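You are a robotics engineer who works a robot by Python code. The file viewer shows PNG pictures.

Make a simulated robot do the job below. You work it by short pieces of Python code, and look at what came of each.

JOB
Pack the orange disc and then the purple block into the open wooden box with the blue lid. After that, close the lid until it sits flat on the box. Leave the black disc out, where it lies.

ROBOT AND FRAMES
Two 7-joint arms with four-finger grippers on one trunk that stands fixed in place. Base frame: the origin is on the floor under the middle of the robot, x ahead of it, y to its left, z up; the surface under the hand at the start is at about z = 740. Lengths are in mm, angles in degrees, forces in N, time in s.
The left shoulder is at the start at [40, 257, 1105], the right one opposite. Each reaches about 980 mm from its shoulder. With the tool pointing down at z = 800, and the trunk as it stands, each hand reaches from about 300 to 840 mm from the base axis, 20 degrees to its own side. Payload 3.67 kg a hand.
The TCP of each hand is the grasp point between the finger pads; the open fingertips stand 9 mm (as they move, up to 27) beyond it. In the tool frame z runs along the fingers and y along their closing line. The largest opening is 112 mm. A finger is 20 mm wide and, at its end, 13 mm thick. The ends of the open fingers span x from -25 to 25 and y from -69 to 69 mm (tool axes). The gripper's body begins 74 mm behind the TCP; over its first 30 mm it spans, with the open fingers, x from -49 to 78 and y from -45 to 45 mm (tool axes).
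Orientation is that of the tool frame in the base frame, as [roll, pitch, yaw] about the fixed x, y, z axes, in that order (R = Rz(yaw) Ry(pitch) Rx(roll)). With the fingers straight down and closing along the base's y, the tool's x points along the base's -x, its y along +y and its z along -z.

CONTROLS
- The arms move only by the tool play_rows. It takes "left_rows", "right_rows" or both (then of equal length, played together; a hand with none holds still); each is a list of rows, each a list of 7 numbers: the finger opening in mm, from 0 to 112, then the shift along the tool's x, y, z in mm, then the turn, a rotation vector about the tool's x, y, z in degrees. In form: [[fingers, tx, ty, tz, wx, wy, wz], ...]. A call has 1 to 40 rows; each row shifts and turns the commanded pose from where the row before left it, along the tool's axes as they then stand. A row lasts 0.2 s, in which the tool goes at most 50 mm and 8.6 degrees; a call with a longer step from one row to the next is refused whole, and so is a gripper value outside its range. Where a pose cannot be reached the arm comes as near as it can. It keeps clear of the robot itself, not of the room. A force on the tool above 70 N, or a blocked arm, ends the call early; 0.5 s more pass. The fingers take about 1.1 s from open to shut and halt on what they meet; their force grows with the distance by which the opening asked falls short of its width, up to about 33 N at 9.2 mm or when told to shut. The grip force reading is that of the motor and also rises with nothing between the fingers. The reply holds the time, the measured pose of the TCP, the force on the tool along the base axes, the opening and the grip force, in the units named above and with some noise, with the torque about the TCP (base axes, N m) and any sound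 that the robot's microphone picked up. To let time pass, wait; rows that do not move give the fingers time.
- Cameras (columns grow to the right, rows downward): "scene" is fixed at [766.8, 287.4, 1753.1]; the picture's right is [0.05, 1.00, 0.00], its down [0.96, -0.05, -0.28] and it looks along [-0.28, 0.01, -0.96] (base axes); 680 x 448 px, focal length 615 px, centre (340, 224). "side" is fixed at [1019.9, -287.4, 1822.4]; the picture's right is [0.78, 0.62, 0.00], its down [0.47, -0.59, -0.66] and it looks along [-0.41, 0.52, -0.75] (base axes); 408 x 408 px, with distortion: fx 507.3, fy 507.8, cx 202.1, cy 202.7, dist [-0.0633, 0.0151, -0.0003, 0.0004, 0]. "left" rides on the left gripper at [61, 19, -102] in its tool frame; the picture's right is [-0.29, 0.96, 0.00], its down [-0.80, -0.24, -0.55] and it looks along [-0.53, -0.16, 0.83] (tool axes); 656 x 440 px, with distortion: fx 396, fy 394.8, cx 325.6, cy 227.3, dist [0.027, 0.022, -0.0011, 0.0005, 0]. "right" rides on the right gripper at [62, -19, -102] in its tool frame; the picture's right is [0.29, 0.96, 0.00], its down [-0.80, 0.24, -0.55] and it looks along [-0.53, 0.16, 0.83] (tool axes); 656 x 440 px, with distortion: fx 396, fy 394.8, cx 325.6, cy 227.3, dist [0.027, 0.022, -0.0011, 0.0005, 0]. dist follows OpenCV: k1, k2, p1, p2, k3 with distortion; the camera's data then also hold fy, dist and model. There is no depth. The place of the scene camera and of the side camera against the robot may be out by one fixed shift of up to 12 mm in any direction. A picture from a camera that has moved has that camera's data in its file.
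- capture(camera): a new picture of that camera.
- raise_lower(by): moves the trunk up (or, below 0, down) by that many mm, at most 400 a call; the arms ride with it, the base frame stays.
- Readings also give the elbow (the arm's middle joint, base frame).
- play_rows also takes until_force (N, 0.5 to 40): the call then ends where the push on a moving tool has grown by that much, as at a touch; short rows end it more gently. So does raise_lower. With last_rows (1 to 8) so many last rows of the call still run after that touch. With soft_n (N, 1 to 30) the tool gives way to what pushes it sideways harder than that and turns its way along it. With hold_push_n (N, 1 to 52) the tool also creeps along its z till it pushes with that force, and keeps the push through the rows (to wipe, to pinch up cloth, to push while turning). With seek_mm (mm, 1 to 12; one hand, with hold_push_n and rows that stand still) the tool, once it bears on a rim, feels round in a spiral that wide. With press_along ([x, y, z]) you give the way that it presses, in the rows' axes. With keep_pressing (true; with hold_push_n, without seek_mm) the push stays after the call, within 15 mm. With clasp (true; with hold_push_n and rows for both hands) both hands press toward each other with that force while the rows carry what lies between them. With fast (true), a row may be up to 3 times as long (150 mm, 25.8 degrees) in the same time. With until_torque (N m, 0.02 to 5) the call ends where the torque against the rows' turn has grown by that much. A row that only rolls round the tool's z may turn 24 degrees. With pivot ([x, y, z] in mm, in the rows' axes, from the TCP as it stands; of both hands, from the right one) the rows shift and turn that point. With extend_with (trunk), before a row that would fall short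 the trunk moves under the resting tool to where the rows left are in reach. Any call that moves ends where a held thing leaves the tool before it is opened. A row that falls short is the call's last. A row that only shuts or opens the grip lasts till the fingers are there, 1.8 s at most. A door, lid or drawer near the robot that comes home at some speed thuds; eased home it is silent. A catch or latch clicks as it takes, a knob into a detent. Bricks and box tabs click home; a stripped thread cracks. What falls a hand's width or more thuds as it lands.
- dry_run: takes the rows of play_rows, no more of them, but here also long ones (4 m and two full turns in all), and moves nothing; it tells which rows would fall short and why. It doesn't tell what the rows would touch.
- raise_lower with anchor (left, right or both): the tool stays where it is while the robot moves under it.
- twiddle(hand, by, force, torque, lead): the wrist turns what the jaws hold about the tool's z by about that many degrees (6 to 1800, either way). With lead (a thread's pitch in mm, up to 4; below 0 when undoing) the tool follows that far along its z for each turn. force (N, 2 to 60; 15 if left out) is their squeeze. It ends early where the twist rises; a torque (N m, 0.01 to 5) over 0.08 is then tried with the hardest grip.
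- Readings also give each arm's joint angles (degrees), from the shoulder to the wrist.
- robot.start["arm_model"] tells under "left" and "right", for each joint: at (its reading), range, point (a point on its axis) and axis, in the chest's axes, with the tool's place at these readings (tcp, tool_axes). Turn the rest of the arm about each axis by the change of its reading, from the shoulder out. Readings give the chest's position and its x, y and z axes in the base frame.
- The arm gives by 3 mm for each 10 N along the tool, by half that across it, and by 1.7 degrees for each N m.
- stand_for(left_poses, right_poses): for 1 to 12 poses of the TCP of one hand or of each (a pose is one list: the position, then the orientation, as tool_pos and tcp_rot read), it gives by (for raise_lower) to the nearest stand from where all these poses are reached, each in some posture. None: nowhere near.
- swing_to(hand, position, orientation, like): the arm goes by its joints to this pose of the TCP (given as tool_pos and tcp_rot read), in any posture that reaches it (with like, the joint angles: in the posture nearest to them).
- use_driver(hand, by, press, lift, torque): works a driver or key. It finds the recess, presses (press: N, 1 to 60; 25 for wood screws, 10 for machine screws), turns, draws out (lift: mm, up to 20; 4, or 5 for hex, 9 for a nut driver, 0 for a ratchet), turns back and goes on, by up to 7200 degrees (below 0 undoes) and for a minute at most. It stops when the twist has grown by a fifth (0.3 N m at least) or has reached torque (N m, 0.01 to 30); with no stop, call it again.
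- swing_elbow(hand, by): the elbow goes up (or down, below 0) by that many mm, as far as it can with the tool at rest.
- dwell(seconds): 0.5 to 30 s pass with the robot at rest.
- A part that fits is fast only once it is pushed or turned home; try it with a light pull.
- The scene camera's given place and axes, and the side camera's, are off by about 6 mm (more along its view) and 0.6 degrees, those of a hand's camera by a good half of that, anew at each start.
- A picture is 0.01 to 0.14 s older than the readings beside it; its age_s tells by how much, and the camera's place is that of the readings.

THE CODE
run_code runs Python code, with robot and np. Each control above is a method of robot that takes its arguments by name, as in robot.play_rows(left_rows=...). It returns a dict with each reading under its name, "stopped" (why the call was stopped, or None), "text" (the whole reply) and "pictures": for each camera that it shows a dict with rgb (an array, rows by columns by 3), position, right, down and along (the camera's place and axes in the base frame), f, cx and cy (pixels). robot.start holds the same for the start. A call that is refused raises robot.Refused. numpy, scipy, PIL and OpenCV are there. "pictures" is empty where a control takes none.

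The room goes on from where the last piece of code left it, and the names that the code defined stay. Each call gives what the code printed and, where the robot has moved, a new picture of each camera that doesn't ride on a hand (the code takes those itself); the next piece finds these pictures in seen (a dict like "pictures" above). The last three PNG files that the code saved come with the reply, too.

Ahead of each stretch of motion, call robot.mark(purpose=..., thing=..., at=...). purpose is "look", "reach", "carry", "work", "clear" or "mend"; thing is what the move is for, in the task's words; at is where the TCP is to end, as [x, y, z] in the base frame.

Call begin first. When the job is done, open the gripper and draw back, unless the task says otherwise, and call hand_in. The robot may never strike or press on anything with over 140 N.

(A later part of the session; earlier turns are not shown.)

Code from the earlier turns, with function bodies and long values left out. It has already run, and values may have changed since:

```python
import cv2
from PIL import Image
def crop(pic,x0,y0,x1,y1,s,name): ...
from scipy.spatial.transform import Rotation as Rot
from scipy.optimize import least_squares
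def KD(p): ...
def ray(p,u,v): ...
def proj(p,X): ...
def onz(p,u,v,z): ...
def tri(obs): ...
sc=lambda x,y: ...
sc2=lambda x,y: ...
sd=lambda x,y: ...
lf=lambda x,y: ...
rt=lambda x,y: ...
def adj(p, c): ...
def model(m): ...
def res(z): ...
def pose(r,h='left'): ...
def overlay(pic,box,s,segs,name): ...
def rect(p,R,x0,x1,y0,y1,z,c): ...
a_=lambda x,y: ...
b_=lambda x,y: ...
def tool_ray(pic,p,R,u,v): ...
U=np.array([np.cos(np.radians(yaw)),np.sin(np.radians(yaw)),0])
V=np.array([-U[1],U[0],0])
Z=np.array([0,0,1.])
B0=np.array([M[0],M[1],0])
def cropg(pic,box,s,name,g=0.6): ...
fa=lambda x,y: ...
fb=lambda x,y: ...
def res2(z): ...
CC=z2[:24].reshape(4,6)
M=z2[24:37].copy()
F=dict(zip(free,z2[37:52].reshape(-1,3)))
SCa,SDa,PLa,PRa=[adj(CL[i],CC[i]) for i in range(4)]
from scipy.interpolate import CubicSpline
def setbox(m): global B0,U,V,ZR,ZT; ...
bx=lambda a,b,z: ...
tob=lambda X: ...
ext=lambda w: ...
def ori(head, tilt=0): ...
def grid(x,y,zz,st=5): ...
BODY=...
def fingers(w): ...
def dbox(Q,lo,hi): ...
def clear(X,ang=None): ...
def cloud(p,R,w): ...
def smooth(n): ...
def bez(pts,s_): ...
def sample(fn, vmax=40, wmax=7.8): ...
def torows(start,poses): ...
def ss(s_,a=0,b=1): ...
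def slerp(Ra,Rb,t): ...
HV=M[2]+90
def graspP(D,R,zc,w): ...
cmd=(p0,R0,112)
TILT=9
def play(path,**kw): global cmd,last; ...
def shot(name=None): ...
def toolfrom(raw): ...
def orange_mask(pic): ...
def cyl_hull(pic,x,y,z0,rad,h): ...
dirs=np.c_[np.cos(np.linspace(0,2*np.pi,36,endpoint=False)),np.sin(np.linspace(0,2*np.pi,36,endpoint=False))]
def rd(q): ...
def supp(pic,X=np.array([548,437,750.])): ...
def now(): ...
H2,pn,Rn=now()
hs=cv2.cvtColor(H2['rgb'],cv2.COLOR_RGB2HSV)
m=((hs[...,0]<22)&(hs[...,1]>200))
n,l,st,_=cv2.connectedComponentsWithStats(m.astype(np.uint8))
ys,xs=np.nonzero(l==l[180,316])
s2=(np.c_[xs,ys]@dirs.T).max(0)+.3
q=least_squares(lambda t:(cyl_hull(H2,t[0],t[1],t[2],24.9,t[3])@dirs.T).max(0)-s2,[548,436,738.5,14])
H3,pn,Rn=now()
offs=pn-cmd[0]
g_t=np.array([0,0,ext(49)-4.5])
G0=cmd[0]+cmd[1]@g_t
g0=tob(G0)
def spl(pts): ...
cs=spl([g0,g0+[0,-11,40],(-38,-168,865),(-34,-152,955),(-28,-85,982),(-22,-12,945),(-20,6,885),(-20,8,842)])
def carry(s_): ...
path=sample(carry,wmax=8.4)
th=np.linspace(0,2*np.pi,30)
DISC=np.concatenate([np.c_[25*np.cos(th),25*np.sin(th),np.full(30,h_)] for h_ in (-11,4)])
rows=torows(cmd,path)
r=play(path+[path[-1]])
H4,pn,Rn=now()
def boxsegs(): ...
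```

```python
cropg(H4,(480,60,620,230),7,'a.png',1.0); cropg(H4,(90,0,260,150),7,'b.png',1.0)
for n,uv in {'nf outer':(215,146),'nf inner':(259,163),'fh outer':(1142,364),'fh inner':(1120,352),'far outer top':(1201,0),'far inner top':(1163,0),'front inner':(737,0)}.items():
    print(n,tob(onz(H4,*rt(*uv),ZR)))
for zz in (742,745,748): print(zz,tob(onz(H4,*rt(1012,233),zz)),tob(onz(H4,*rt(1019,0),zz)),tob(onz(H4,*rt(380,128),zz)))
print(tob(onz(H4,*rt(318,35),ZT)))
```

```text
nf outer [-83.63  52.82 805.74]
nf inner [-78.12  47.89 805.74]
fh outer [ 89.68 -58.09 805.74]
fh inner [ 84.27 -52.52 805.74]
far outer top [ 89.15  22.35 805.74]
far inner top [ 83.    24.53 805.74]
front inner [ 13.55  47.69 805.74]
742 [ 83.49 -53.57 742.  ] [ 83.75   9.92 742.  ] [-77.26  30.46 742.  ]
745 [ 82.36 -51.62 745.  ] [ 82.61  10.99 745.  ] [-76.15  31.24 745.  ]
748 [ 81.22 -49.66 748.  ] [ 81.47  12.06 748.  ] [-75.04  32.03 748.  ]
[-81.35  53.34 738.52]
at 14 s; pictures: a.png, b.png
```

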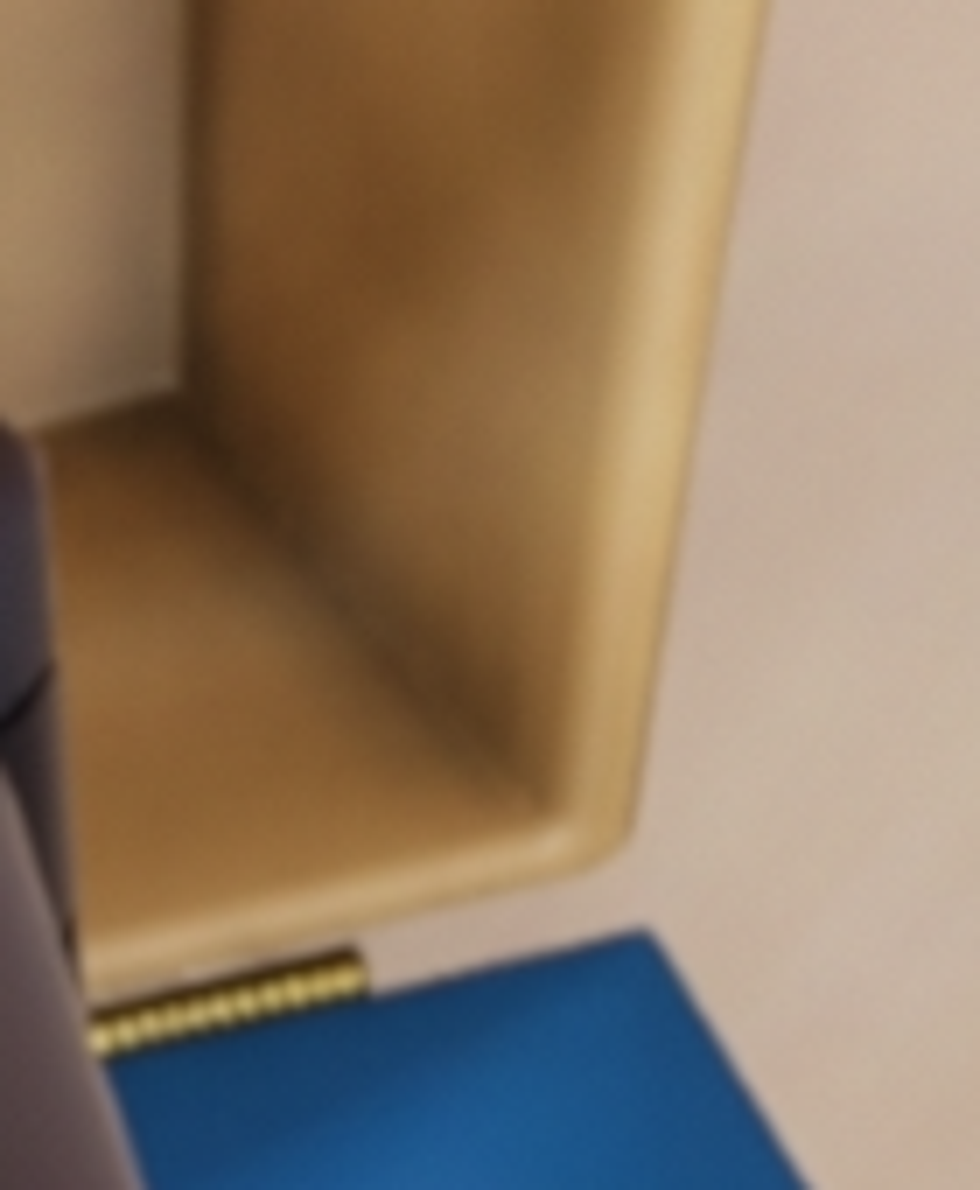

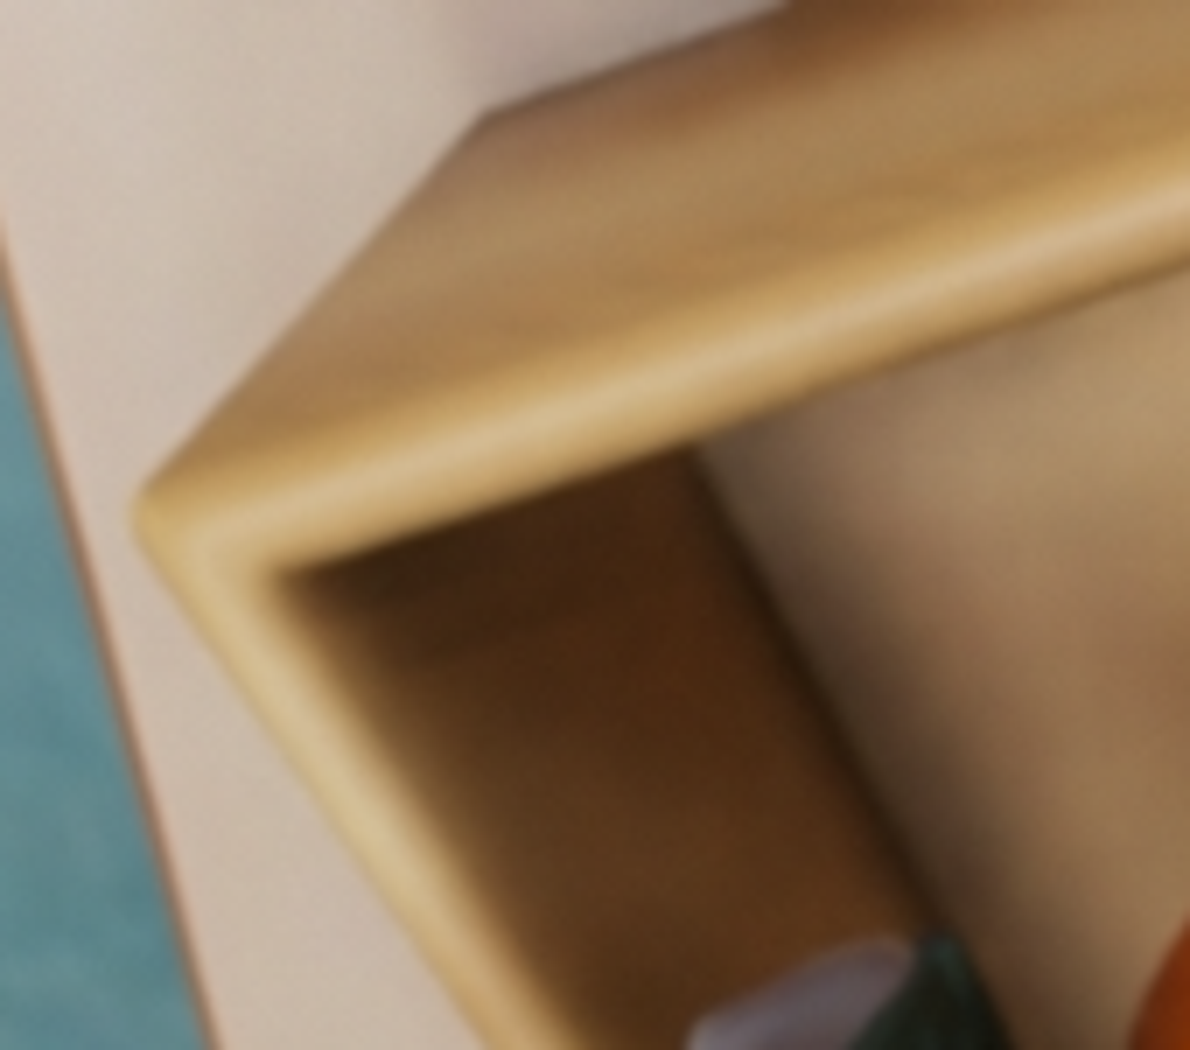

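```python
M[0],M[1]=bx(2,-1,0)[:2]; M[6]=739.5; M[5]=68; setbox(M)
Rp=cmd[1]; pa=cmd[0].copy()
Pset=bx(-21.5,5,757)-Rp@g_t
print(clear(cloud(Pset,Rp,56)))
path=sample(lambda s_:(pa+(Pset+7*Z-pa)*s_,Rp,39),vmax=25)
r=play(path)
r=play([(Pset+h_*Z,Rp,39) for h_ in (4,2,0,-1.5,-3,-4.5)],until_force=3); print(r['text'][:300])
H5,pn,Rn=now(); print(tob(pn)); overlay(H5,(0,0,656,440),2,boxsegs(),'a.png')
```

```text
[ 8.64 41.51  9.89]
stopped None | pos [611.7 553.9 786.6] box [-22.82   7.28 786.6 ] err [-1.62 -0.54  1.32] [-0.2  -0.24 -0.25] F [-0.4, 0.2, 0.8] w 48.4 28.5 J [-65.7, 126.6, 31.3, 64.3, 131.6, -67.4, -119.5]
stopped stopped in row 6 (left hand): the force on the tool changed by as much as was asked; the commanded pose now lies on the row's line, as far along as the tool got | pos [612.5 552.2 778.2] box [-21.46   5.98 778.2 ] err [-0.82 -2.24  4.42] [-0.11 -0.28 -0.25] F [-0.9, -0.1, 1.4] w 48.4 28.6 J [-65.0, 128.9, 27.0, 63.8, 135.8, -65.6, -121.1]
time_s: 16.9
left_tool_pos: [612.5, 552.2, 778.2]
left_tcp_rot: [179.7, 9.0, 68.6]
left_wrist_force: [-0.9, -0.1, 1.4]
left_torque: [0.02, 0.01, 0.0]
left_gripper_width: 48.4
left_finger_force: 28.6
left_joint angles: [-65.0, 128.9, 27.0, 63.8, 135.8, -65.6, -121.1]
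left_elbow: [260.7, 522.4, 1176.5
[-21.28   6.72 777.57]
at 17 s; pictures: scene, side, a.png
```

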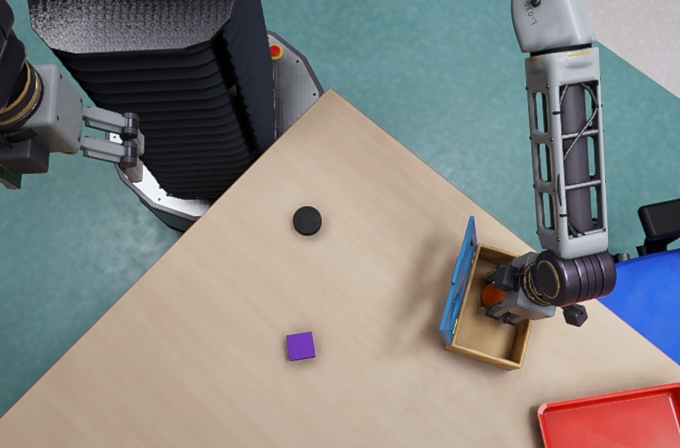

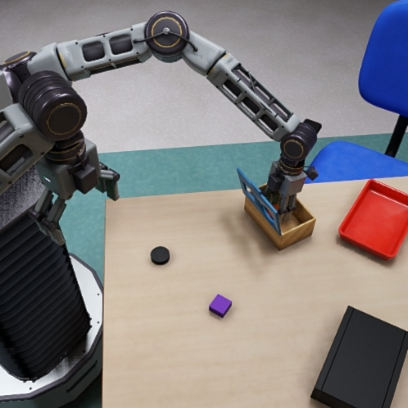

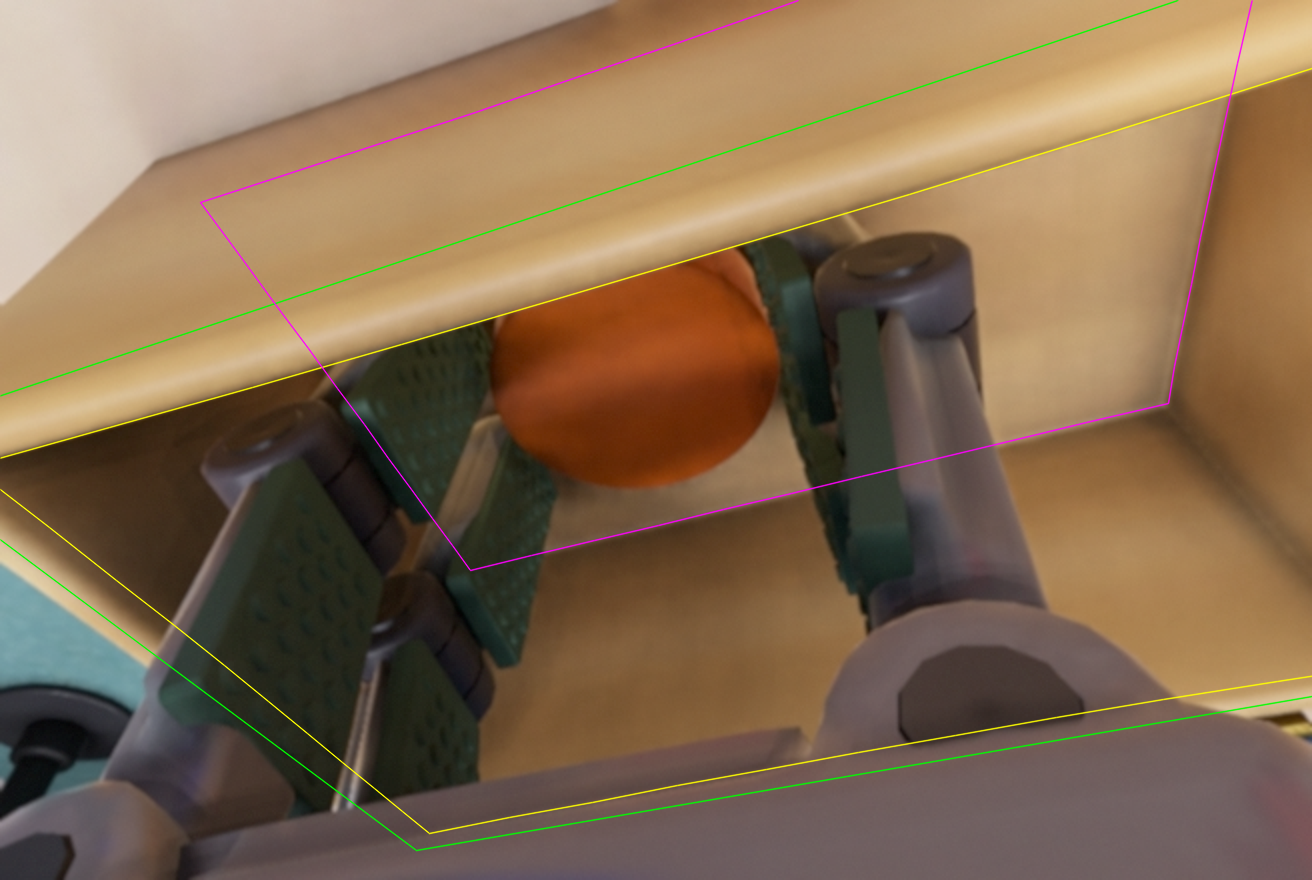

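```python
cmd=(pn,Rp,39)
robot.mark(purpose='clear',thing='orange disc',at=list(map(float,pn+90*Z)))
r=play([(cmd[0],Rp,56)])
K=F['purple'].copy(); pc=[onz(SCa,*sc2(*q),757.5) for q in [(97,872),(248,849),(271,997),(119,1021)]]
ky=np.mean([(np.degrees(np.arctan2(*(pc[i]-pc[i-1])[[1,0]]))+45)%90-45 for i in range(4)]); print(K,np.mean(pc,0),ky)
Rk=ori(90+ky); Pk=np.array([K[0],K[1],739+7+ext(40)]); Pk0=Pk+65*Z
a0=tob(cmd[0]); k0=tob(Pk0)
cs=spl([a0,a0+[0,1,45],a0+[2,1,100],(-8,-8,950),(32,-85,995),(95,-185,965),k0+[-8,14,45],k0])
leg=lambda s_:(bx(*cs(s_)),slerp(Rp,Rk,ss(s_,.2,.85)),56+8*ss(s_,.3,.7))
path=sample(leg,vmax=44); print(len(path))
for p,R,w in path: print(tob(p),clear(cloud(p,R,w)))
t=robot.dry_run(left_rows=torows(cmd,path))['text']; print(t)
```

```text
stopped None | pos [612.8 552.2 777.9] box [-21.18   6.09 777.9 ] err [-0.13 -0.63  0.33] [-0.2  -0.24 -0.25] F [0.4, -0.1, 0.0] w 56.4 0.3 J [-65.1, 128.9, 27.1, 63.6, 135.9, -65.7, -121.2]
[670.98 228.43 756.8 ] [670.44 228.74 757.5 ] 5.909589659841172
18
[-21.31   6.83 782.25] [ 8.84 39.35 13.87]
[-21.36   7.15 796.31] [10.83 37.47 27.92]
[-21.31   7.66 819.73] [16.83 34.33 51.34]
[-20.58   8.12 852.51] [23.85 38.64 84.13]
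[-17.95   6.78 894.57] [ 61.59  48.88 126.18]
[-11.97  -1.13 935.4 ] [102.49  51.79 167.09]
[  0.07 -23.5  968.48] [137.51  40.11 200.43]
[ 16.84 -56.61 988.06] [153.42  37.57 220.55]
[ 36.51 -92.96 995.66] [161.09  41.44 228.91]
[  58.27 -128.73  991.71] [162.98  44.47 225.91]
[  80.07 -162.21  978.44] [163.78  54.41 213.57]
[ 100.54 -193.61  959.17] [167.26  76.87 194.98]
[ 118.96 -223.05  935.31] [175.23 107.68 171.55]
[ 134.31 -248.47  905.5 ] [185.75 112.64 141.86]
[ 142.91 -263.13  877.54] [192.94 110.49 113.91]
[ 147.02 -270.29  855.63] [195.73 110.55  91.99]
[ 149.03 -273.86  842.19] [189.74 112.05  78.55]
[ 149.68 -275.01  837.69] [187.88 112.89  74.05]
left hand would fall short: row 16, 17 (row 16: joint 1, 2 at its end (1 is at the shoulder); short by 19.0 mm and 0.0 degrees; another posture of the arm reaches the last pose; with extend_with the robot looks for a place from which the rows are in reach)
at 17 s; pictures: scene, side
```

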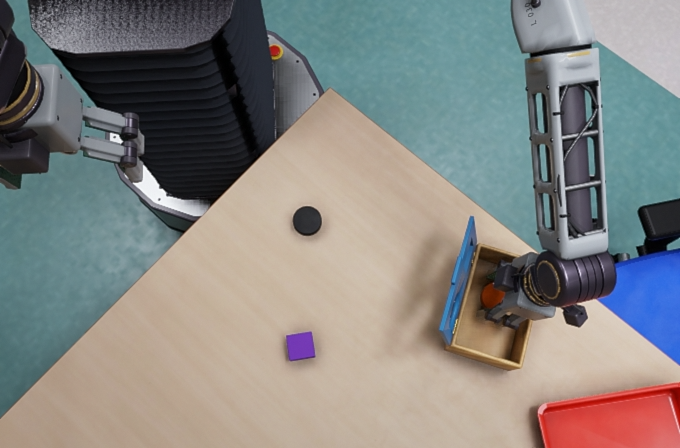

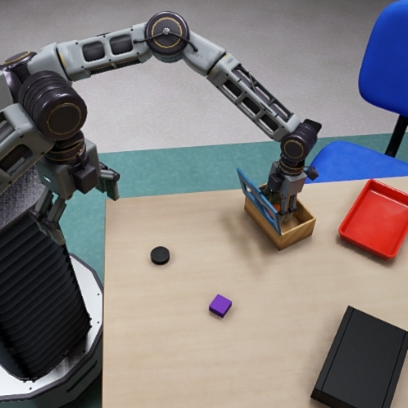

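```python
AM=robot.start['arm_model']['left']; q_at=np.array(AM['at']); AP=np.array(AM['point']); AX=np.array(AM['axis']); AX/=np.linalg.norm(AX,axis=1)[:,None]; RNG=np.array(AM['range'])
def fk(q,cz=0):
    R=np.eye(3);t=np.zeros(3);pts=[]
    for i in range(7):
        pts.append(R@AP[i]+t)
        Ri=Rot.from_rotvec(AX[i]*np.radians(q[i]-q_at[i])).as_matrix(); t=t+R@(AP[i]-Ri@AP[i]); R=R@Ri
    C=np.array(last['chest axes']).T; c=np.array(last['chest position'])+cz*Z
    return c+C@(R@np.array(AM['tcp'])+t), C@R@np.array(AM['tool_axes']).T, [c+C@x for x in pts]
qn=np.array(last['left_joint angles']); p_,R_,pts=fk(qn); print(p_,pose(last)[0],np.degrees(Rot.from_matrix(R_@pose(last)[1].T).as_rotvec()),pts[3],last['left_elbow'])
def ik(p,R,q0,cz=0,ez=None,lim=True):
    def f(q):
        a,b,pts=fk(q,cz); r=np.r_[a-p,3*np.degrees(Rot.from_matrix(b@R.T).as_rotvec()),0.01*(q-q0)]
        return r if ez is None else np.r_[r,0.1*(pts[3][2]-ez)]
    lo,hi=(RNG[:,0],RNG[:,1]) if lim else (RNG[:,0]-60,RNG[:,1]+60)
    s=least_squares(f,np.clip(q0,lo+.1,hi-.1),bounds=(lo,hi)); return s.x,np.linalg.norm(s.fun[:6]),fk(s.x,cz)[2][3]
np.set_printoptions(precision=0)
for name,(p,R) in {'now':(cmd[0],Rp),'block':(Pk,Rk),'blockplace':(bx(44,0,780),ori(HV+90))}.items():
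    print(name); q=qn
    for ez in (1200,1160,1120,1080,1040,1000,960,920):
        q,e,el=ik(p,R,q,0,ez); print(' ',ez,q,round(e,1),el)
np.set_printoptions(precision=1)
print(robot.stand_for(left_poses=[list(map(float,Pk))+list(map(float,Rot.from_matrix(Rk).as_euler('xyz',degrees=True)))])['text'])
```

```text
[610.26 550.66 782.88] [612.8 552.2 777.9] [ 0.08 -0.26  0.02] [ 264.22  520.99 1173.47] [264.7, 519.7, 1174.6]
now
  1200 [ -62.  140.    8.   62.  157.  -61. -130.] 0.0 [ 296.  481. 1200.]
  1160 [ -66.  131.   25.   62.  139.  -65. -122.] 0.1 [ 272.  514. 1173.]
  1120 [ -66.  130.   26.   62.  138.  -65. -122.] 0.5 [ 271.  515. 1172.]
  1080 [ -66.  130.   26.   62.  138.  -65. -122.] 0.9 [ 270.  516. 1172.]
  1040 [ -66.  130.   26.   62.  137.  -65. -122.] 1.3 [ 269.  517. 1171.]
  1000 [ -66.  130.   27.   63.  137.  -65. -122.] 1.6 [ 268.  518. 1171.]
  960 [ -66.  129.   27.   63.  136.  -65. -121.] 2.0 [ 267.  519. 1171.]
  920 [ -66.  129.   27.   63.  136.  -65. -121.] 2.4 [ 266.  520. 1170.]
block
  1200 [-66. 147.  40.  85. 116. -50. -48.] 31.6 [ 331.  431. 1204.]
  1160 [-66. 147.  40.  85. 116. -50. -48.] 31.6 [ 331.  431. 1204.]
  1120 [-66. 147.  40.  85. 116. -50. -48.] 31.6 [ 331.  431. 1204.]
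  1080 [-66. 147.  40.  85. 116. -50. -48.] 31.6 [ 331.  431. 1204.]
  1040 [-66. 147.  40.  85. 116. -50. -48.] 31.6 [ 331.  431. 1204.]
  1000 [-66. 147.  40.  85. 116. -50. -48.] 31.6 [ 331.  431. 1204.]
  960 [-66. 147.  40.  85. 116. -50. -48.] 31.6 [ 331.  431. 1204.]
  920 [-66. 147.  40.  85. 116. -50. -48.] 31.6 [ 331.  431. 1204.]
blockplace
  1200 [-66. 147.  11.  58. 152. -57. -32.] 1.2 [ 327.  443. 1194.]
  1160 [-66. 147.  11.  58. 152. -57. -32.] 1.2 [ 327.  443. 1194.]
  1120 [-66. 147.  11.  58. 152. -57. -32.] 1.2 [ 327.  443. 1194.]
  1080 [-66. 146.  12.  58. 151. -57. -31.] 1.7 [ 325.  446. 1193.]
  1040 [-66. 146.  13.  58. 149. -57. -30.] 2.1 [ 323.  449. 1193.]
  1000 [-66. 145.  14.  58. 148. -57. -30.] 2.5 [ 322.  452. 1192.]
  960 [-66. 145.  15.  59. 147. -57. -29.] 2.9 [ 320.  454. 1192.]
  920 [-66. 144.  16.  59. 146. -57. -29.] 3.3 [ 319.  456. 1191.]
by: -100.0
at 17 s; pictures: scene, side
```

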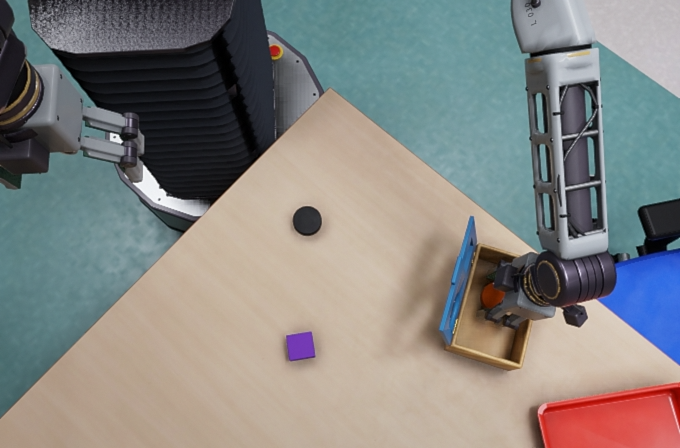

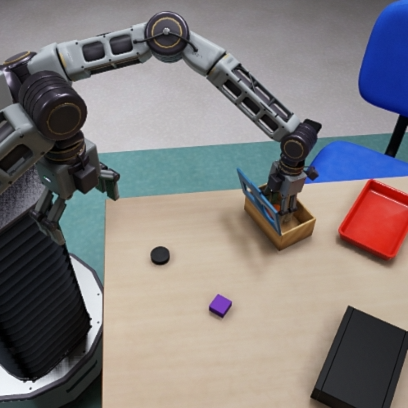

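```python
def lidR(th,ph,head=None):
    # wrist leaning toward +V by th, and toward -U by ph; closing line square to the hinge
    R=ori(HV+90) if head is None else ori(head)
    R=Rot.from_rotvec(-V*np.radians(ph)).as_matrix()@R
    return Rot.from_rotvec(-U*np.radians(th)).as_matrix()@R
print(tob(B0-lidR(30,20)[:,2]*100))
def marg(q): return np.minimum(q-RNG[:,0],RNG[:,1]-q).min()
def best(p,R,q0,cz):
    def f(q):
        a,b,pts=fk(q,cz); mg=np.minimum(q-RNG[:,0],RNG[:,1]-q)
        return np.r_[a-p,3*np.degrees(Rot.from_matrix(b@R.T).as_rotvec()),0.002*(q-q0),0.03*np.maximum(0,20-mg)]
    s=least_squares(f,np.clip(q0,RNG[:,0]+.1,RNG[:,1]-.1),bounds=(RNG[:,0],RNG[:,1])); return s.x,np.linalg.norm(s.fun[:6]),fk(s.x,cz)[2][3]
keys={'out':(bx(-10,0,950),Rp),'over':(bx(36,-93,995),Rk),'block':(Pk,Rk),'bplace':(bx(44,0,780),ori(HV+90)),'lid0':(bx(0,-95,940),lidR(-10,0)),
 'end25/0':(bx(0,45,840),lidR(25,0)),'end25/20':(bx(-10,45,840),lidR(25,20)),'end30/30':(bx(-10,45,840),lidR(30,30)),'end40/40':(bx(-15,45,840),lidR(40,40))}
np.set_printoptions(precision=0)
for cz in (-80,-140,-200):
    print(cz); q=qn
    for k,(p,R) in keys.items():
        q,e,el=best(p,R,q,cz); print('  ',k,q,round(e,1),el,round(marg(q)))
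print('other branch')
for cz in (0,-100):
    q=np.array([80,45,-110,70,100,-70,-100.])
    for k,(p,R) in keys.items():
        q,e,el=best(p,R,q,cz); print('  ',cz,k,q,round(e,1),el,round(marg(q)))
np.set_printoptions(precision=1)
```

```text
[-34.2  47.   81.4]
-80
   out [ -48.  130.   37.   58.  129.  -92. -116.] 0.0 [ 237.  515. 1162.] 17
   over [-48. 130.  51.  72. 116. -94. -70.] 0.0 [ 238.  508. 1174.] 17
   block [-66. 147.  49.  80. 116. -66. -49.] 9.3 [ 332.  428. 1128.] 0
   bplace [-61. 138.  28.  60. 132. -69. -24.] 0.0 [ 293.  482. 1126.] 5
   lid0 [-37. 127.  35.  90. 109. -83.   0.] 0.0 [ 198.  525. 1189.] 20
   end25/0 [-66. 139.  18.  36. 164. -92. -46.] 16.1 [ 303.  479. 1105.] 0
   end25/20 [-62. 122.  37.  50. 152. -79. -41.] 0.0 [ 232.  545. 1094.] 4
   end30/30 [-63. 115.  41.  54. 156. -74. -41.] 0.0 [ 203.  566. 1078.] 3
   end40/40 [-66. 109.  46.  57. 164. -71. -41.] 3.6 [ 176.  581. 1057.] 0
-140
   out [ -47.  132.   40.   52.  129.  -99. -117.] 0.0 [ 243.  502. 1116.] 15
   over [ -45.  134.   53.   66.  118. -100.  -72.] 0.0 [ 242.  492. 1132.] 13
   block [-66. 147.  56.  76. 115. -77. -50.] 0.0 [ 331.  426. 1073.] 0
   bplace [-57. 136.  32.  59. 128. -75. -23.] 0.0 [ 280.  487. 1082.] 9
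   lid0 [-36. 127.  42.  85. 109. -91.  -1.] 0.0 [ 197.  523. 1133.] 20
   end25/0 [ -66.  141.   19.   27.  164. -101.  -46.] 12.3 [ 311.  468. 1048.] 0
   end25/20 [-57. 122.  38.  49. 150. -84. -38.] 0.0 [ 228.  543. 1052.] 9
   end30/30 [-57. 115.  42.  54. 153. -79. -37.] 0.0 [ 197.  565. 1034.] 9
   end40/40 [-61. 109.  47.  56. 161. -76. -36.] 0.0 [ 173.  581. 1010.] 3
-200
   out [ -46.  137.   40.   43.  131. -106. -119.] 0.0 [ 256.  479. 1072.] 9
   over [ -43.  140.   51.   57.  121. -105.  -76.] 0.0 [ 249.  466. 1097.] 7
   block [-62. 147.  59.  75. 116. -83. -50.] 0.0 [ 324.  425. 1031.] 0
   bplace [-55. 136.  36.  57. 125. -83. -22.] 0.0 [ 273.  488. 1034.] 11
   lid0 [-35. 130.  45.  80. 111. -97.  -4.] 0.0 [ 200.  512. 1087.] 17
   end25/0 [ -66.  144.   20.   19.  164. -108.  -45.] 13.8 [319. 456. 992.] 0
   end25/20 [-54. 124.  40.  45. 148. -91. -35.] 0.0 [ 231.  535. 1008.] 12
   end30/30 [-54. 117.  45.  51. 150. -84. -33.] 0.0 [198. 561. 989.] 12
   end40/40 [-57. 110.  51.  55. 156. -80. -30.] 0.0 [172. 579. 963.] 8
other branch
   0 out [ 107.   61. -106.   63.  106.  -95. -110.] 0.0 [ 234.  549. 1150.] 20
   0 over [ 113.   57. -107.   77.  101.  -95.  -65.] 0.0 [ 244.  536. 1176.] 20
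   0 block [  93.   35. -109.   74.   97.  -73.  -47.] 0.0 [ 346.  435. 1105.] 38
   0 bplace [  92.   52. -111.   57.  102.  -75.  -18.] 0.0 [ 283.  514. 1100.] 36
   0 lid0 [ 110.   65. -108.   93.   88.  -91.    5.] 0.0 [ 210.  563. 1153.] 24
   0 end25/0 [  86.   38.  -99.   10.  117. -102.  -48.] 5.3 [ 337.  448. 1074.] 8
   0 end25/20 [  82.   39.  -99.    2.  134. -100.  -54.] 25.0 [ 332.  452. 1058.] 0
   0 end30/30 [ 80.  41. -97.   2. 144. -99. -55.] 29.5 [ 321.  465. 1047.] 0
   0 end40/40 [  75.   44.  -81.    2.  144. -100.  -53.] 28.7 [ 308.  478. 1034.] 0
   -100 out [ 126.   54. -128.   57.  119.  -99. -113.] 0.0 [ 239.  524. 1121.] 16
   -100 over [ 133.   49. -128.   70.  116.  -96.  -70.] 0.0 [ 239.  504. 1158.] 19
   -100 block [ 113.   32. -127.   77.  115.  -72.  -50.] 0.0 [ 337.  421. 1103.] 20
   -100 bplace [ 110.   51. -127.   60.  112.  -79.  -18.] 0.0 [ 276.  512. 1068.] 20
   -100 lid0 [ 133.   59. -126.   88.  100.  -93.    2.] 0.0 [ 204.  544. 1127.] 21
   -100 end25/0 [  96.   38. -109.   10.  123. -109.  -46.] 4.5 [ 338.  448. 1021.] 6
   -100 end25/20 [  93.   39. -115.    2.  144. -107.  -50.] 27.4 [ 334.  454. 1002.] 0
   -100 end30/30 [  90.   42. -103.    2.  144. -106.  -50.] 34.0 [325. 466. 995.] 0
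   -100 end40/40 [  86.   45.  -88.    2.  144. -107.  -47.] 36.3 [314. 480. 983.] 0
at 17 s; pictures: none, as the robot has not moved
```

```python
DZ=190
Pk0=Pk+(50+DZ)*Z; k0=tob(Pk0)
cs=spl([a0,a0+[0,1,45],a0+[2,1,100],(-8,-8,950),(30,-80,997),(95,-185,1012),k0])
leg=lambda s_:(bx(*cs(s_)),slerp(Rp,Rk,ss(s_,.2,.95)),56+8*ss(s_,.3,.7))
path=sample(leg,vmax=44); print(len(path),np.min([clear(cloud(*q)) for q in path[3:]],0))
upz=DZ*Z
rest=[(Pk+upz,Rk,40),(bx(120,-230,900)+upz,Rk,40),(bx(70,-90,1000)+upz,ori(130),40),(bx(44,0,950)+upz,ori(HV+90),40),(bx(44,0,780)+upz,ori(HV+90),40),(bx(44,0,950)+upz,ori(HV+90),40),
 (bx(0,-95,945)+upz,lidR(-10,10),20),(bx(-10,0,935)+upz,lidR(15,15),20),(bx(-10,45,880)+upz,lidR(30,25),20),(bx(-10,50,830)+upz,lidR(35,30),20),(bx(-10,75,830)+upz,lidR(35,30),20)]
print(robot.dry_run(left_rows=torows(cmd,path+rest))['text'])
print(robot.dry_run(left_rows=torows(cmd,path+[(Pk+upz-25*Z,Rk,40)]))['text'])
```

```text
16 [30.6 36.9 92.8]
every row is in reach
every row is in reach
at 17 s; pictures: scene, side
```

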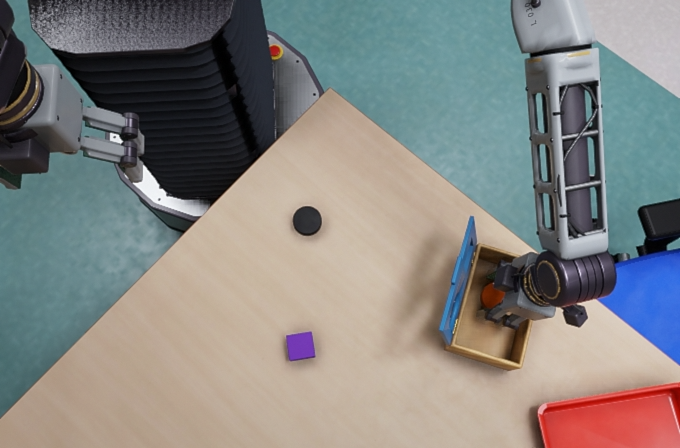

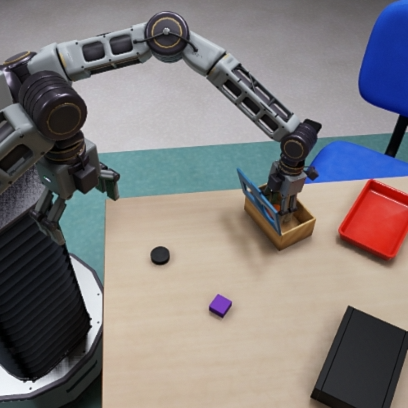

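```python
robot.mark(purpose='reach',thing='purple block',at=list(map(float,Pk)))
r=play(path); print(r['left_elbow'],r['right_tool_pos'],r['trunk travel left (down, up)'])
H6,pn,Rn=now(); print(pn); Image.fromarray(H6['rgb']).resize((1312,880),Image.BICUBIC).save('a.png')
```

```text
stopped None | pos [ 669.9  228.7 1016. ] box [ 148.6 -275.2 1016. ] err [-1.1  0.3  3.3] [-0.2 -0.1 -0.1] F [0.0, 0.4, -0.8] w 63.2 0.0 J [-61.2, 146.0, 64.2, 74.2, 114.8, -88.1, -49.6]
[317.5, 428.3, 1239.0] [507.7, 25.6, 1162.6] [-222.0, 292.0]
[ 669.9  228.4 1015.1]
at 21 s; pictures: scene, side, a.png
```

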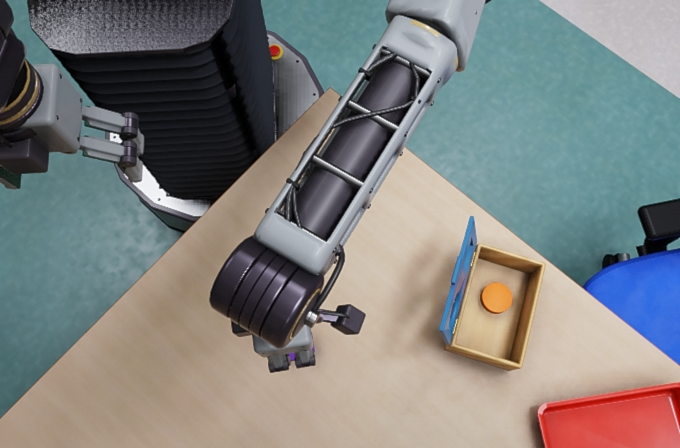

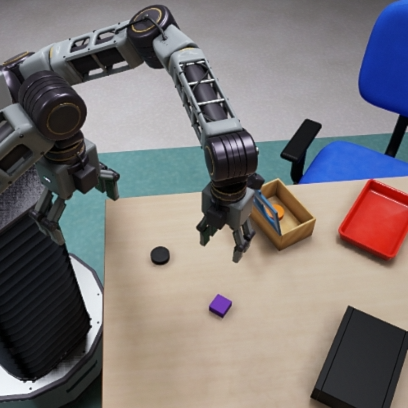

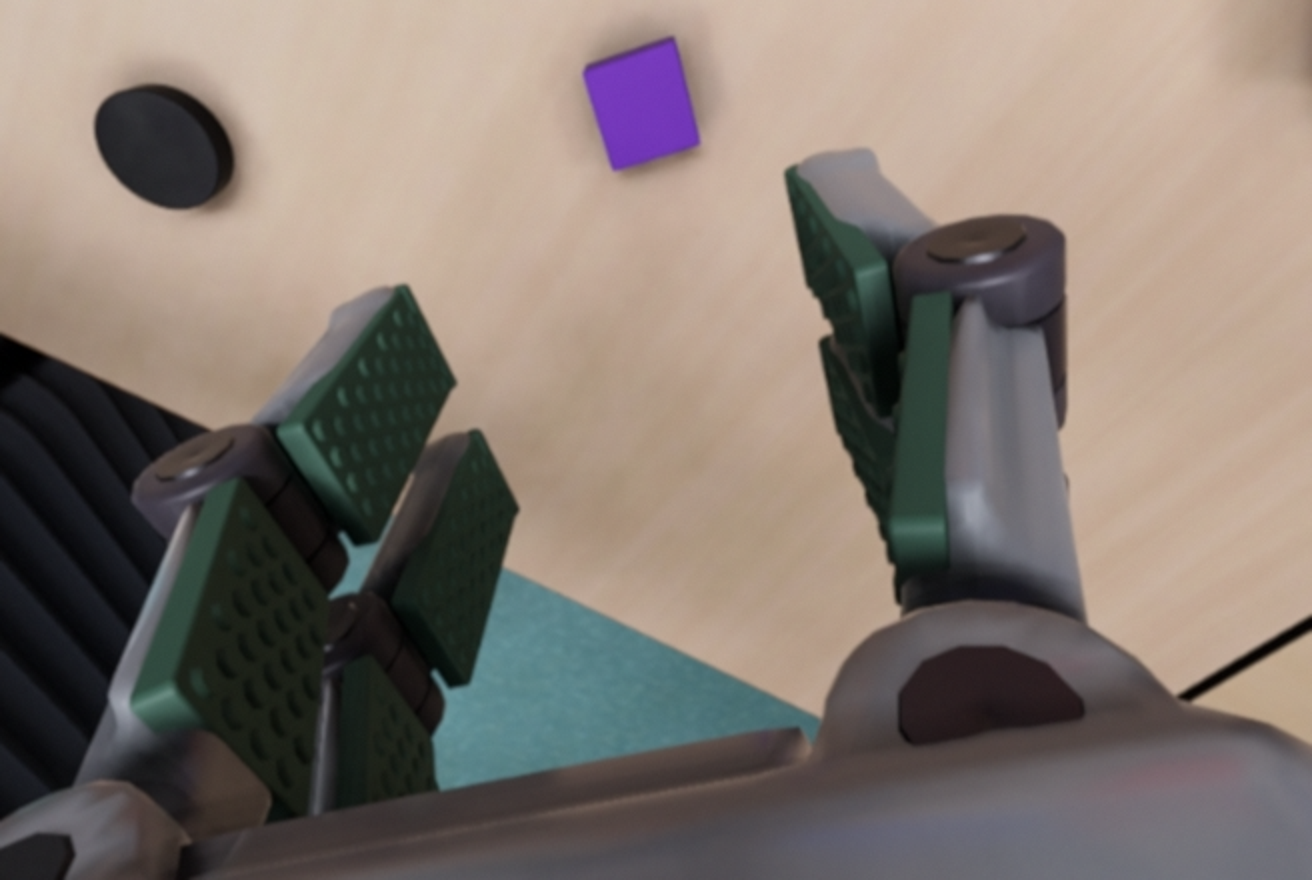

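```python
print([onz(H6,*rt(*q),758) for q in [(584,73),(675,41),(700,145),(616,171)]])
last=robot.raise_lower(by=-DZ); print(last['text'])
H7,pn,Rn=now(); print(pn); Image.fromarray(H7['rgb']).resize((1312,880),Image.BICUBIC).save('a.png')
```

```text
[array([648.5, 246.8, 758. ]), array([687.3, 251.2, 758. ]), array([691.2, 210.2, 758. ]), array([653.2, 206.4, 758. ])]
time_s: 23.9
left_tool_pos: [670.5, 227.1, 824.4]
left_tcp_rot: [179.9, 0.2, 95.8]
left_wrist_force: [-0.4, 0.5, -0.8]
left_torque: [-0.05, -0.01, 0.0]
left_gripper_width: 63.2
left_finger_force: 0.1
left_joint angles: [-61.5, 146.0, 64.3, 74.0, 114.6, -88.0, -49.7]
left_elbow: [317.4, 427.3, 1050.0]
right_tool_pos: [507.0, 26.2, 972.5]
right_tcp_rot: [-180.0, -0.1, -180.0]
right_wrist_force: [0.9, -0.1, -0.1]
right_torque: [0.01, -0.02, -0.02]
right_gripper_width: 112.1
right_finger_force: 0.1
right_joint angles: [105.9, 13.6, -69.6, 81.9, -77.0, 115.5, -106.0]
right_elbow: [371.9, -311.6, 1019.3]
trunk travel left (down, up): [-32.0, 482.0]
chest position: [4.5, 0.2, 912.4]
chest axes: [[1.0, 0.0, -0.0052], [0.0, 1.0, -0.0009], [0.0052, 0.0009, 1.0]]
[670.1 227.3 824. ]
at 24 s; pictures: scene, side, a.png
```

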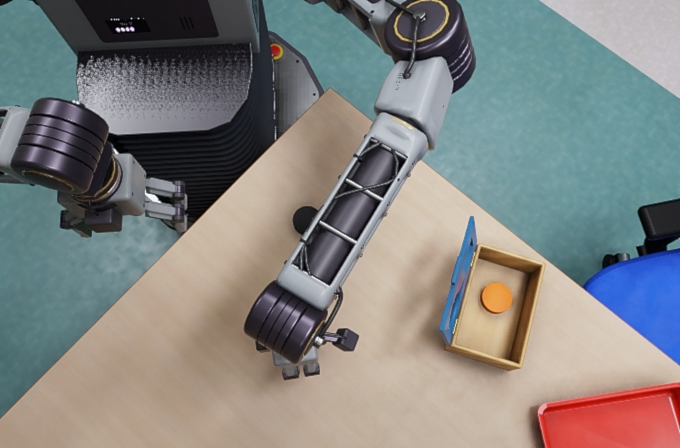

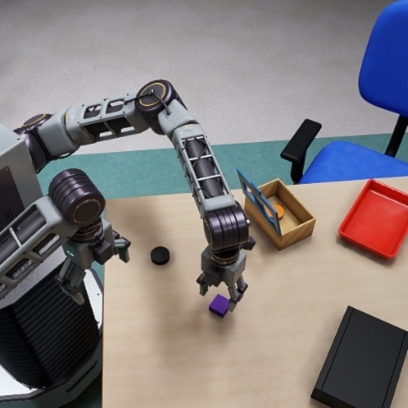

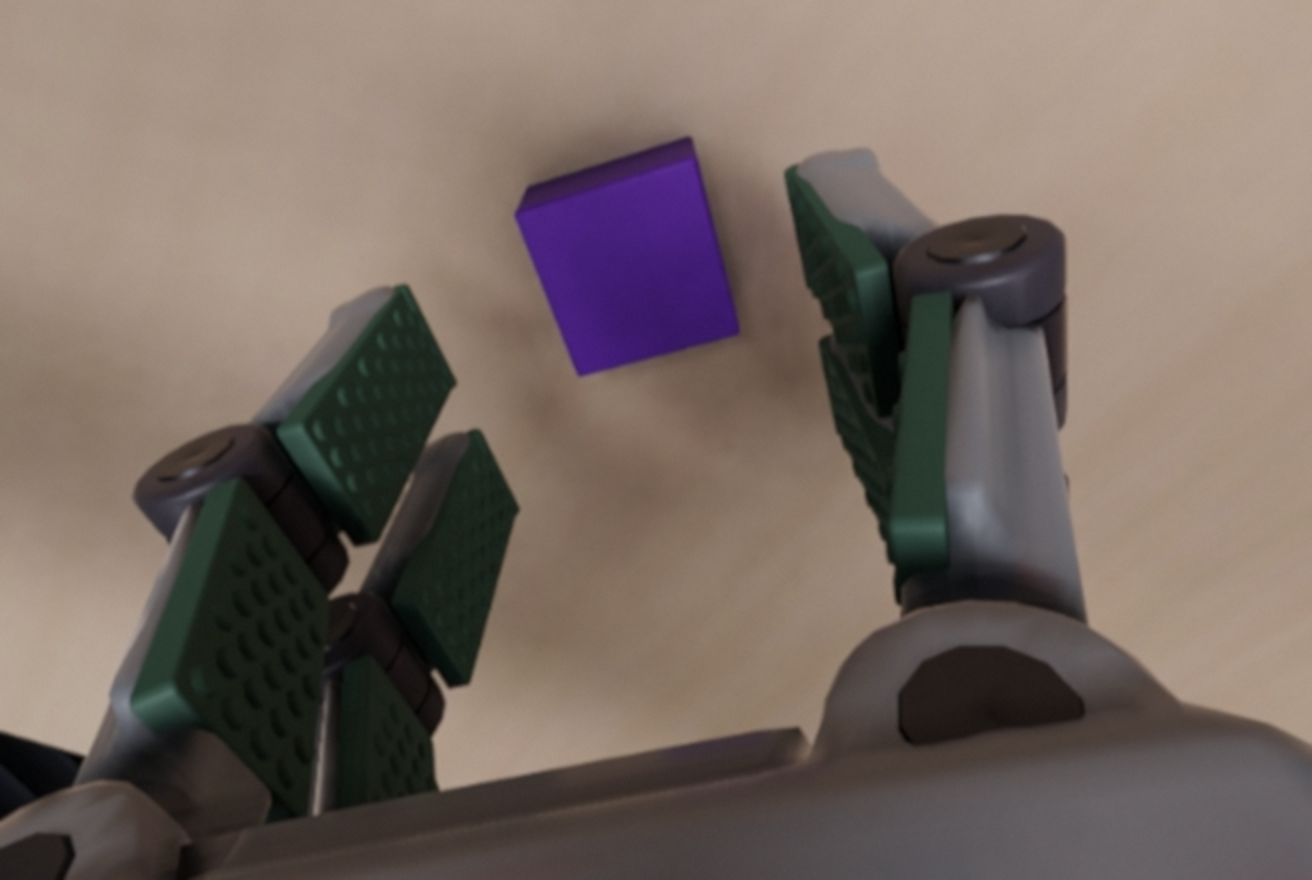

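```python
c7=[(515,214),(696,154),(740,333),(580,377)]; c6=[(584,73),(675,41),(700,145),(616,171)]
print([tri([(H7,rt(*a)),(H6,rt(*b))])[0] for a,b in zip(c7,c6)])
pc=np.array([onz(H7,*rt(*q),758.5) for q in c7]); K=pc.mean(0)
ky=np.mean([(np.degrees(np.arctan2(*(pc[i]-pc[i-1])[[1,0]]))+45)%90-45 for i in range(4)]); print(K,ky,[np.linalg.norm(pc[i]-pc[i-1]) for i in range(4)])
print(tri([(H7,rt(691,137))]*1+[(H6,rt(674,36))])[0])
assert np.linalg.norm(K[:2]-Pk[:2])<4 and abs(ky-5.9)<2
cmd=(pn,cmd[1],64); Rk2=ori(90+ky); Pk=np.array([K[0],K[1],739+7+ext(40)]); pa=pn.copy()
path=sample(lambda s_:(pa+(Pk-pa)*s_,slerp(Rk,Rk2,s_),64-10*s_),vmax=18)
t=robot.dry_run(left_rows=torows(cmd,path))['text']; print(t)
if 'every' in t:
    r=play(path); r=play([(Pk,Rk2,31)])
    H8,pn,Rn=now(); print(pn); Image.fromarray(H8['rgb']).resize((1312,880),Image.BICUBIC).save('a.png')
```

```text
[array([649.1, 248. , 766.3]), array([687.2, 251.5, 761. ]), array([691. , 210.9, 761.3]), array([653.2, 208.2, 764.7])]
[669.2 228.  758.5] 6.102061603670542 [np.float64(40.99795098218653), np.float64(40.176607202596806), np.float64(41.55367561870928), np.float64(39.67705384557986)]
[687.  251.7 746.1]
every row is in reach
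stopped None | pos [669.5 227.9 772.7] box [ 148.5 -276.   772.7] err [ 0.3 -0.1  0. ] [ 0.2  0.  -0.2] F [0.2, -1.3, -0.1] w 54.1 0.0 J [-64.4, 145.3, 62.2, 76.5, 113.0, -83.3, -48.7]
stopped None | pos [669.5 228.7 773.1] box [ 148.2 -275.3  773.1] err [0.3 0.7 0.4] [ 0.1  0.1 -0.2] F [0.4, 0.4, 1.0] w 39.8 29.4 J [-64.4, 145.3, 62.3, 76.3, 113.1, -83.5, -48.9]
[670.6 230.  772.1]
at 26 s; pictures: scene, side, a.png
```

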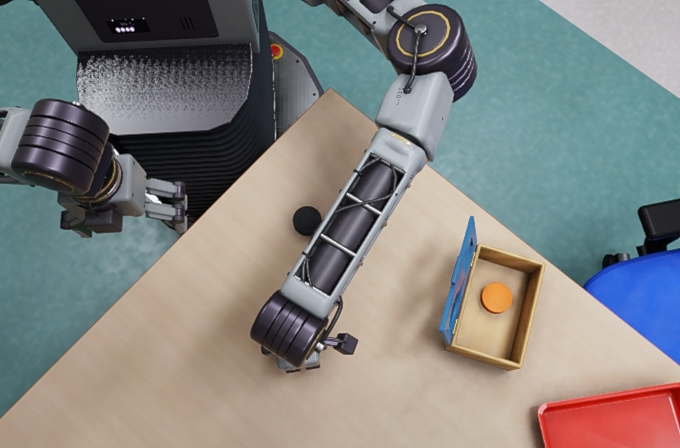

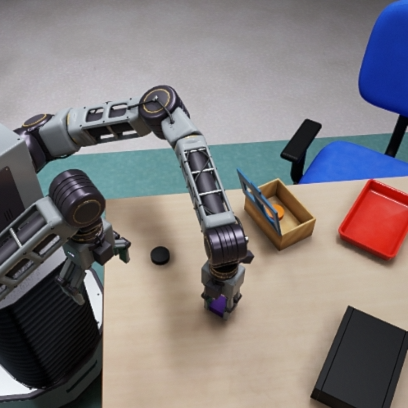

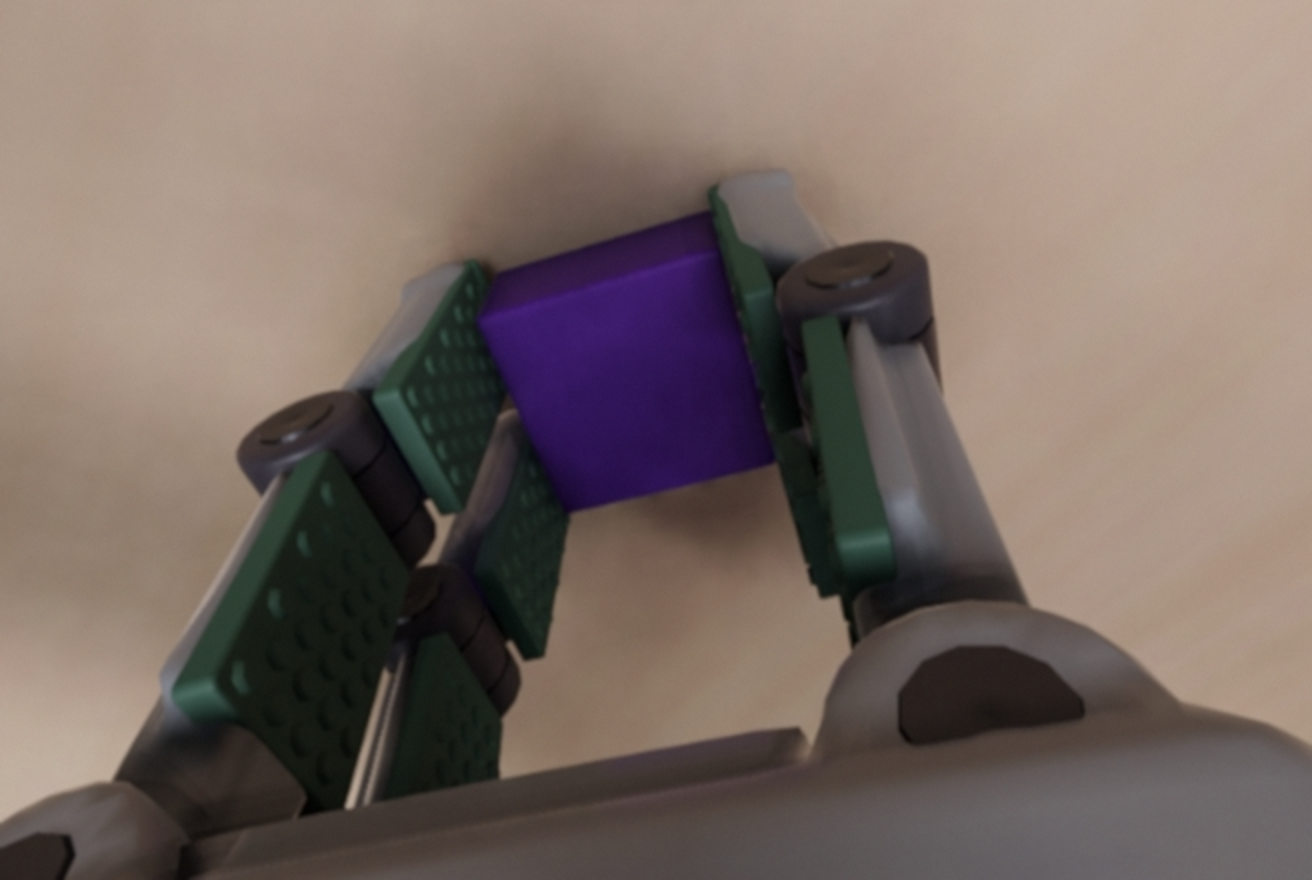

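```python
for uv in [(930,272),(238,457),(850,265),(297,423)]:
    o,d=tool_ray(H8,pn,Rn,*rt(*uv)); print(uv,o+d*(25-o[0])/d[0])
S1=adj(seen['scene'],CC[0]); S2=adj(seen['side'],CC[1])
X,e=tri([(S1,(347,344)),(S2,(248,257))]); print('cam cube',Rn.T@(X-pn),e)
print('disc',tob(onz(S1,497,296.5,760)), 'rim', [tob(onz(S1,*t,ZR)) for t in [sc(519,279),sc(880,394),sc(746,984),sc(362,858)]])
BODY=np.r_[BODY,grid((55,100),(5,50),(-150,-100))]
Rb=ori(HV+90); a0=tob(cmd[0]); k0=np.array([44,0,862.])
cs=spl([a0,a0+[-2,3,45],(128,-235,900),(92,-155,985),(60,-65,992),(46,-8,935),k0])
leg=lambda s_:(bx(*cs(s_)),slerp(Rk2,Rb,ss(s_,.08,.85)),31)
path=sample(leg,vmax=44); BLK=grid((-20,20),(-20,20),(13,34))
for p,R,w in path: print(tob(p),clear(cloud(p,R,40)),clear(p+BLK@R.T))
print(clear(cloud(bx(44,0,779),Rb,46)))
print(robot.dry_run(left_rows=torows(cmd,path+[(bx(44,0,775),Rb,31)]))['text'])
```

```text
(930, 272) [ 25.   40.6 -26.2]
(238, 457) [ 25.  -40.7 -25.6]
(850, 265) [ 25.   33.9 -18.8]
(297, 423) [ 25.  -35.  -20.4]
cam cube [  69.8   22.7 -109.3] [1.8 1.8]
disc [-22.2   4.5 760. ] rim [array([-81.4, -48. , 807.5]), array([-80.1,  49.5, 807.5]), array([ 77.9,  50.4, 807.5]), array([ 77.2, -49. , 807.5])]
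[ 148.1 -276.   777.3] [144.1  92.6  11.1] [207.6 205.6   3.8]
[ 147.7 -275.7  791.1] [150.9  92.1  24.9] [207.2 201.7  17.6]
[ 146.5 -273.7  814. ] [162.9  89.8  47.8] [204.9 193.6  40.5]
[ 142.3 -265.2  844.7] [177.6  84.6  78.5] [195.1 176.2  71.2]
[ 133.7 -247.   880.8] [172.4  85.9 114.7] [178.2 146.2 107.3]
[ 123.5 -225.6  914.3] [160.8  99.3 148.1] [165.7 114.1 140.8]
[ 114.  -205.5  941.7] [157.3  79.5 175.5] [161.   89.7 168.2]
[ 104.6 -184.8  963.8] [158.4  58.5 197.7] [160.3  68.  190.3]
[  94.7 -161.7  981.3] [161.4  48.1 215.1] [161.2  52.7 207.8]
[  83.8 -134.2  993.5] [164.2  49.6 227.3] [161.3  46.3 220. ]
[  71.8 -101.4  998.6] [164.7  53.9 232.4] [158.8  46.6 225.1]
[ 59.6 -63.7 991.5] [157.3  38.5 225.3] [150.   35.2 218. ]
[ 51.  -30.4 968.8] [134.6  29.7 202.6] [127.3  38.3 195.3]
[ 46.   -7.9 934.7] [100.8  40.1 168.5] [ 94.1  50.6 161.2]
[ 44.4  -0.8 903.4] [ 69.9  38.3 137.2] [ 63.6  48.8 129.9]
[ 44.1   0.2 880.4] [ 47.3  33.  114.2] [ 41.7  43.5 106.9]
[ 44.    0.1 866.6] [ 34.   29.1 100.4] [29.3 39.6 93.1]
[ 44.  -0. 862.] [29.6 27.7 95.8] [25.5 38.2 88.5]
[ 4.9 10.3 13.2]
every row is in reach
at 26 s; pictures: scene, side
```

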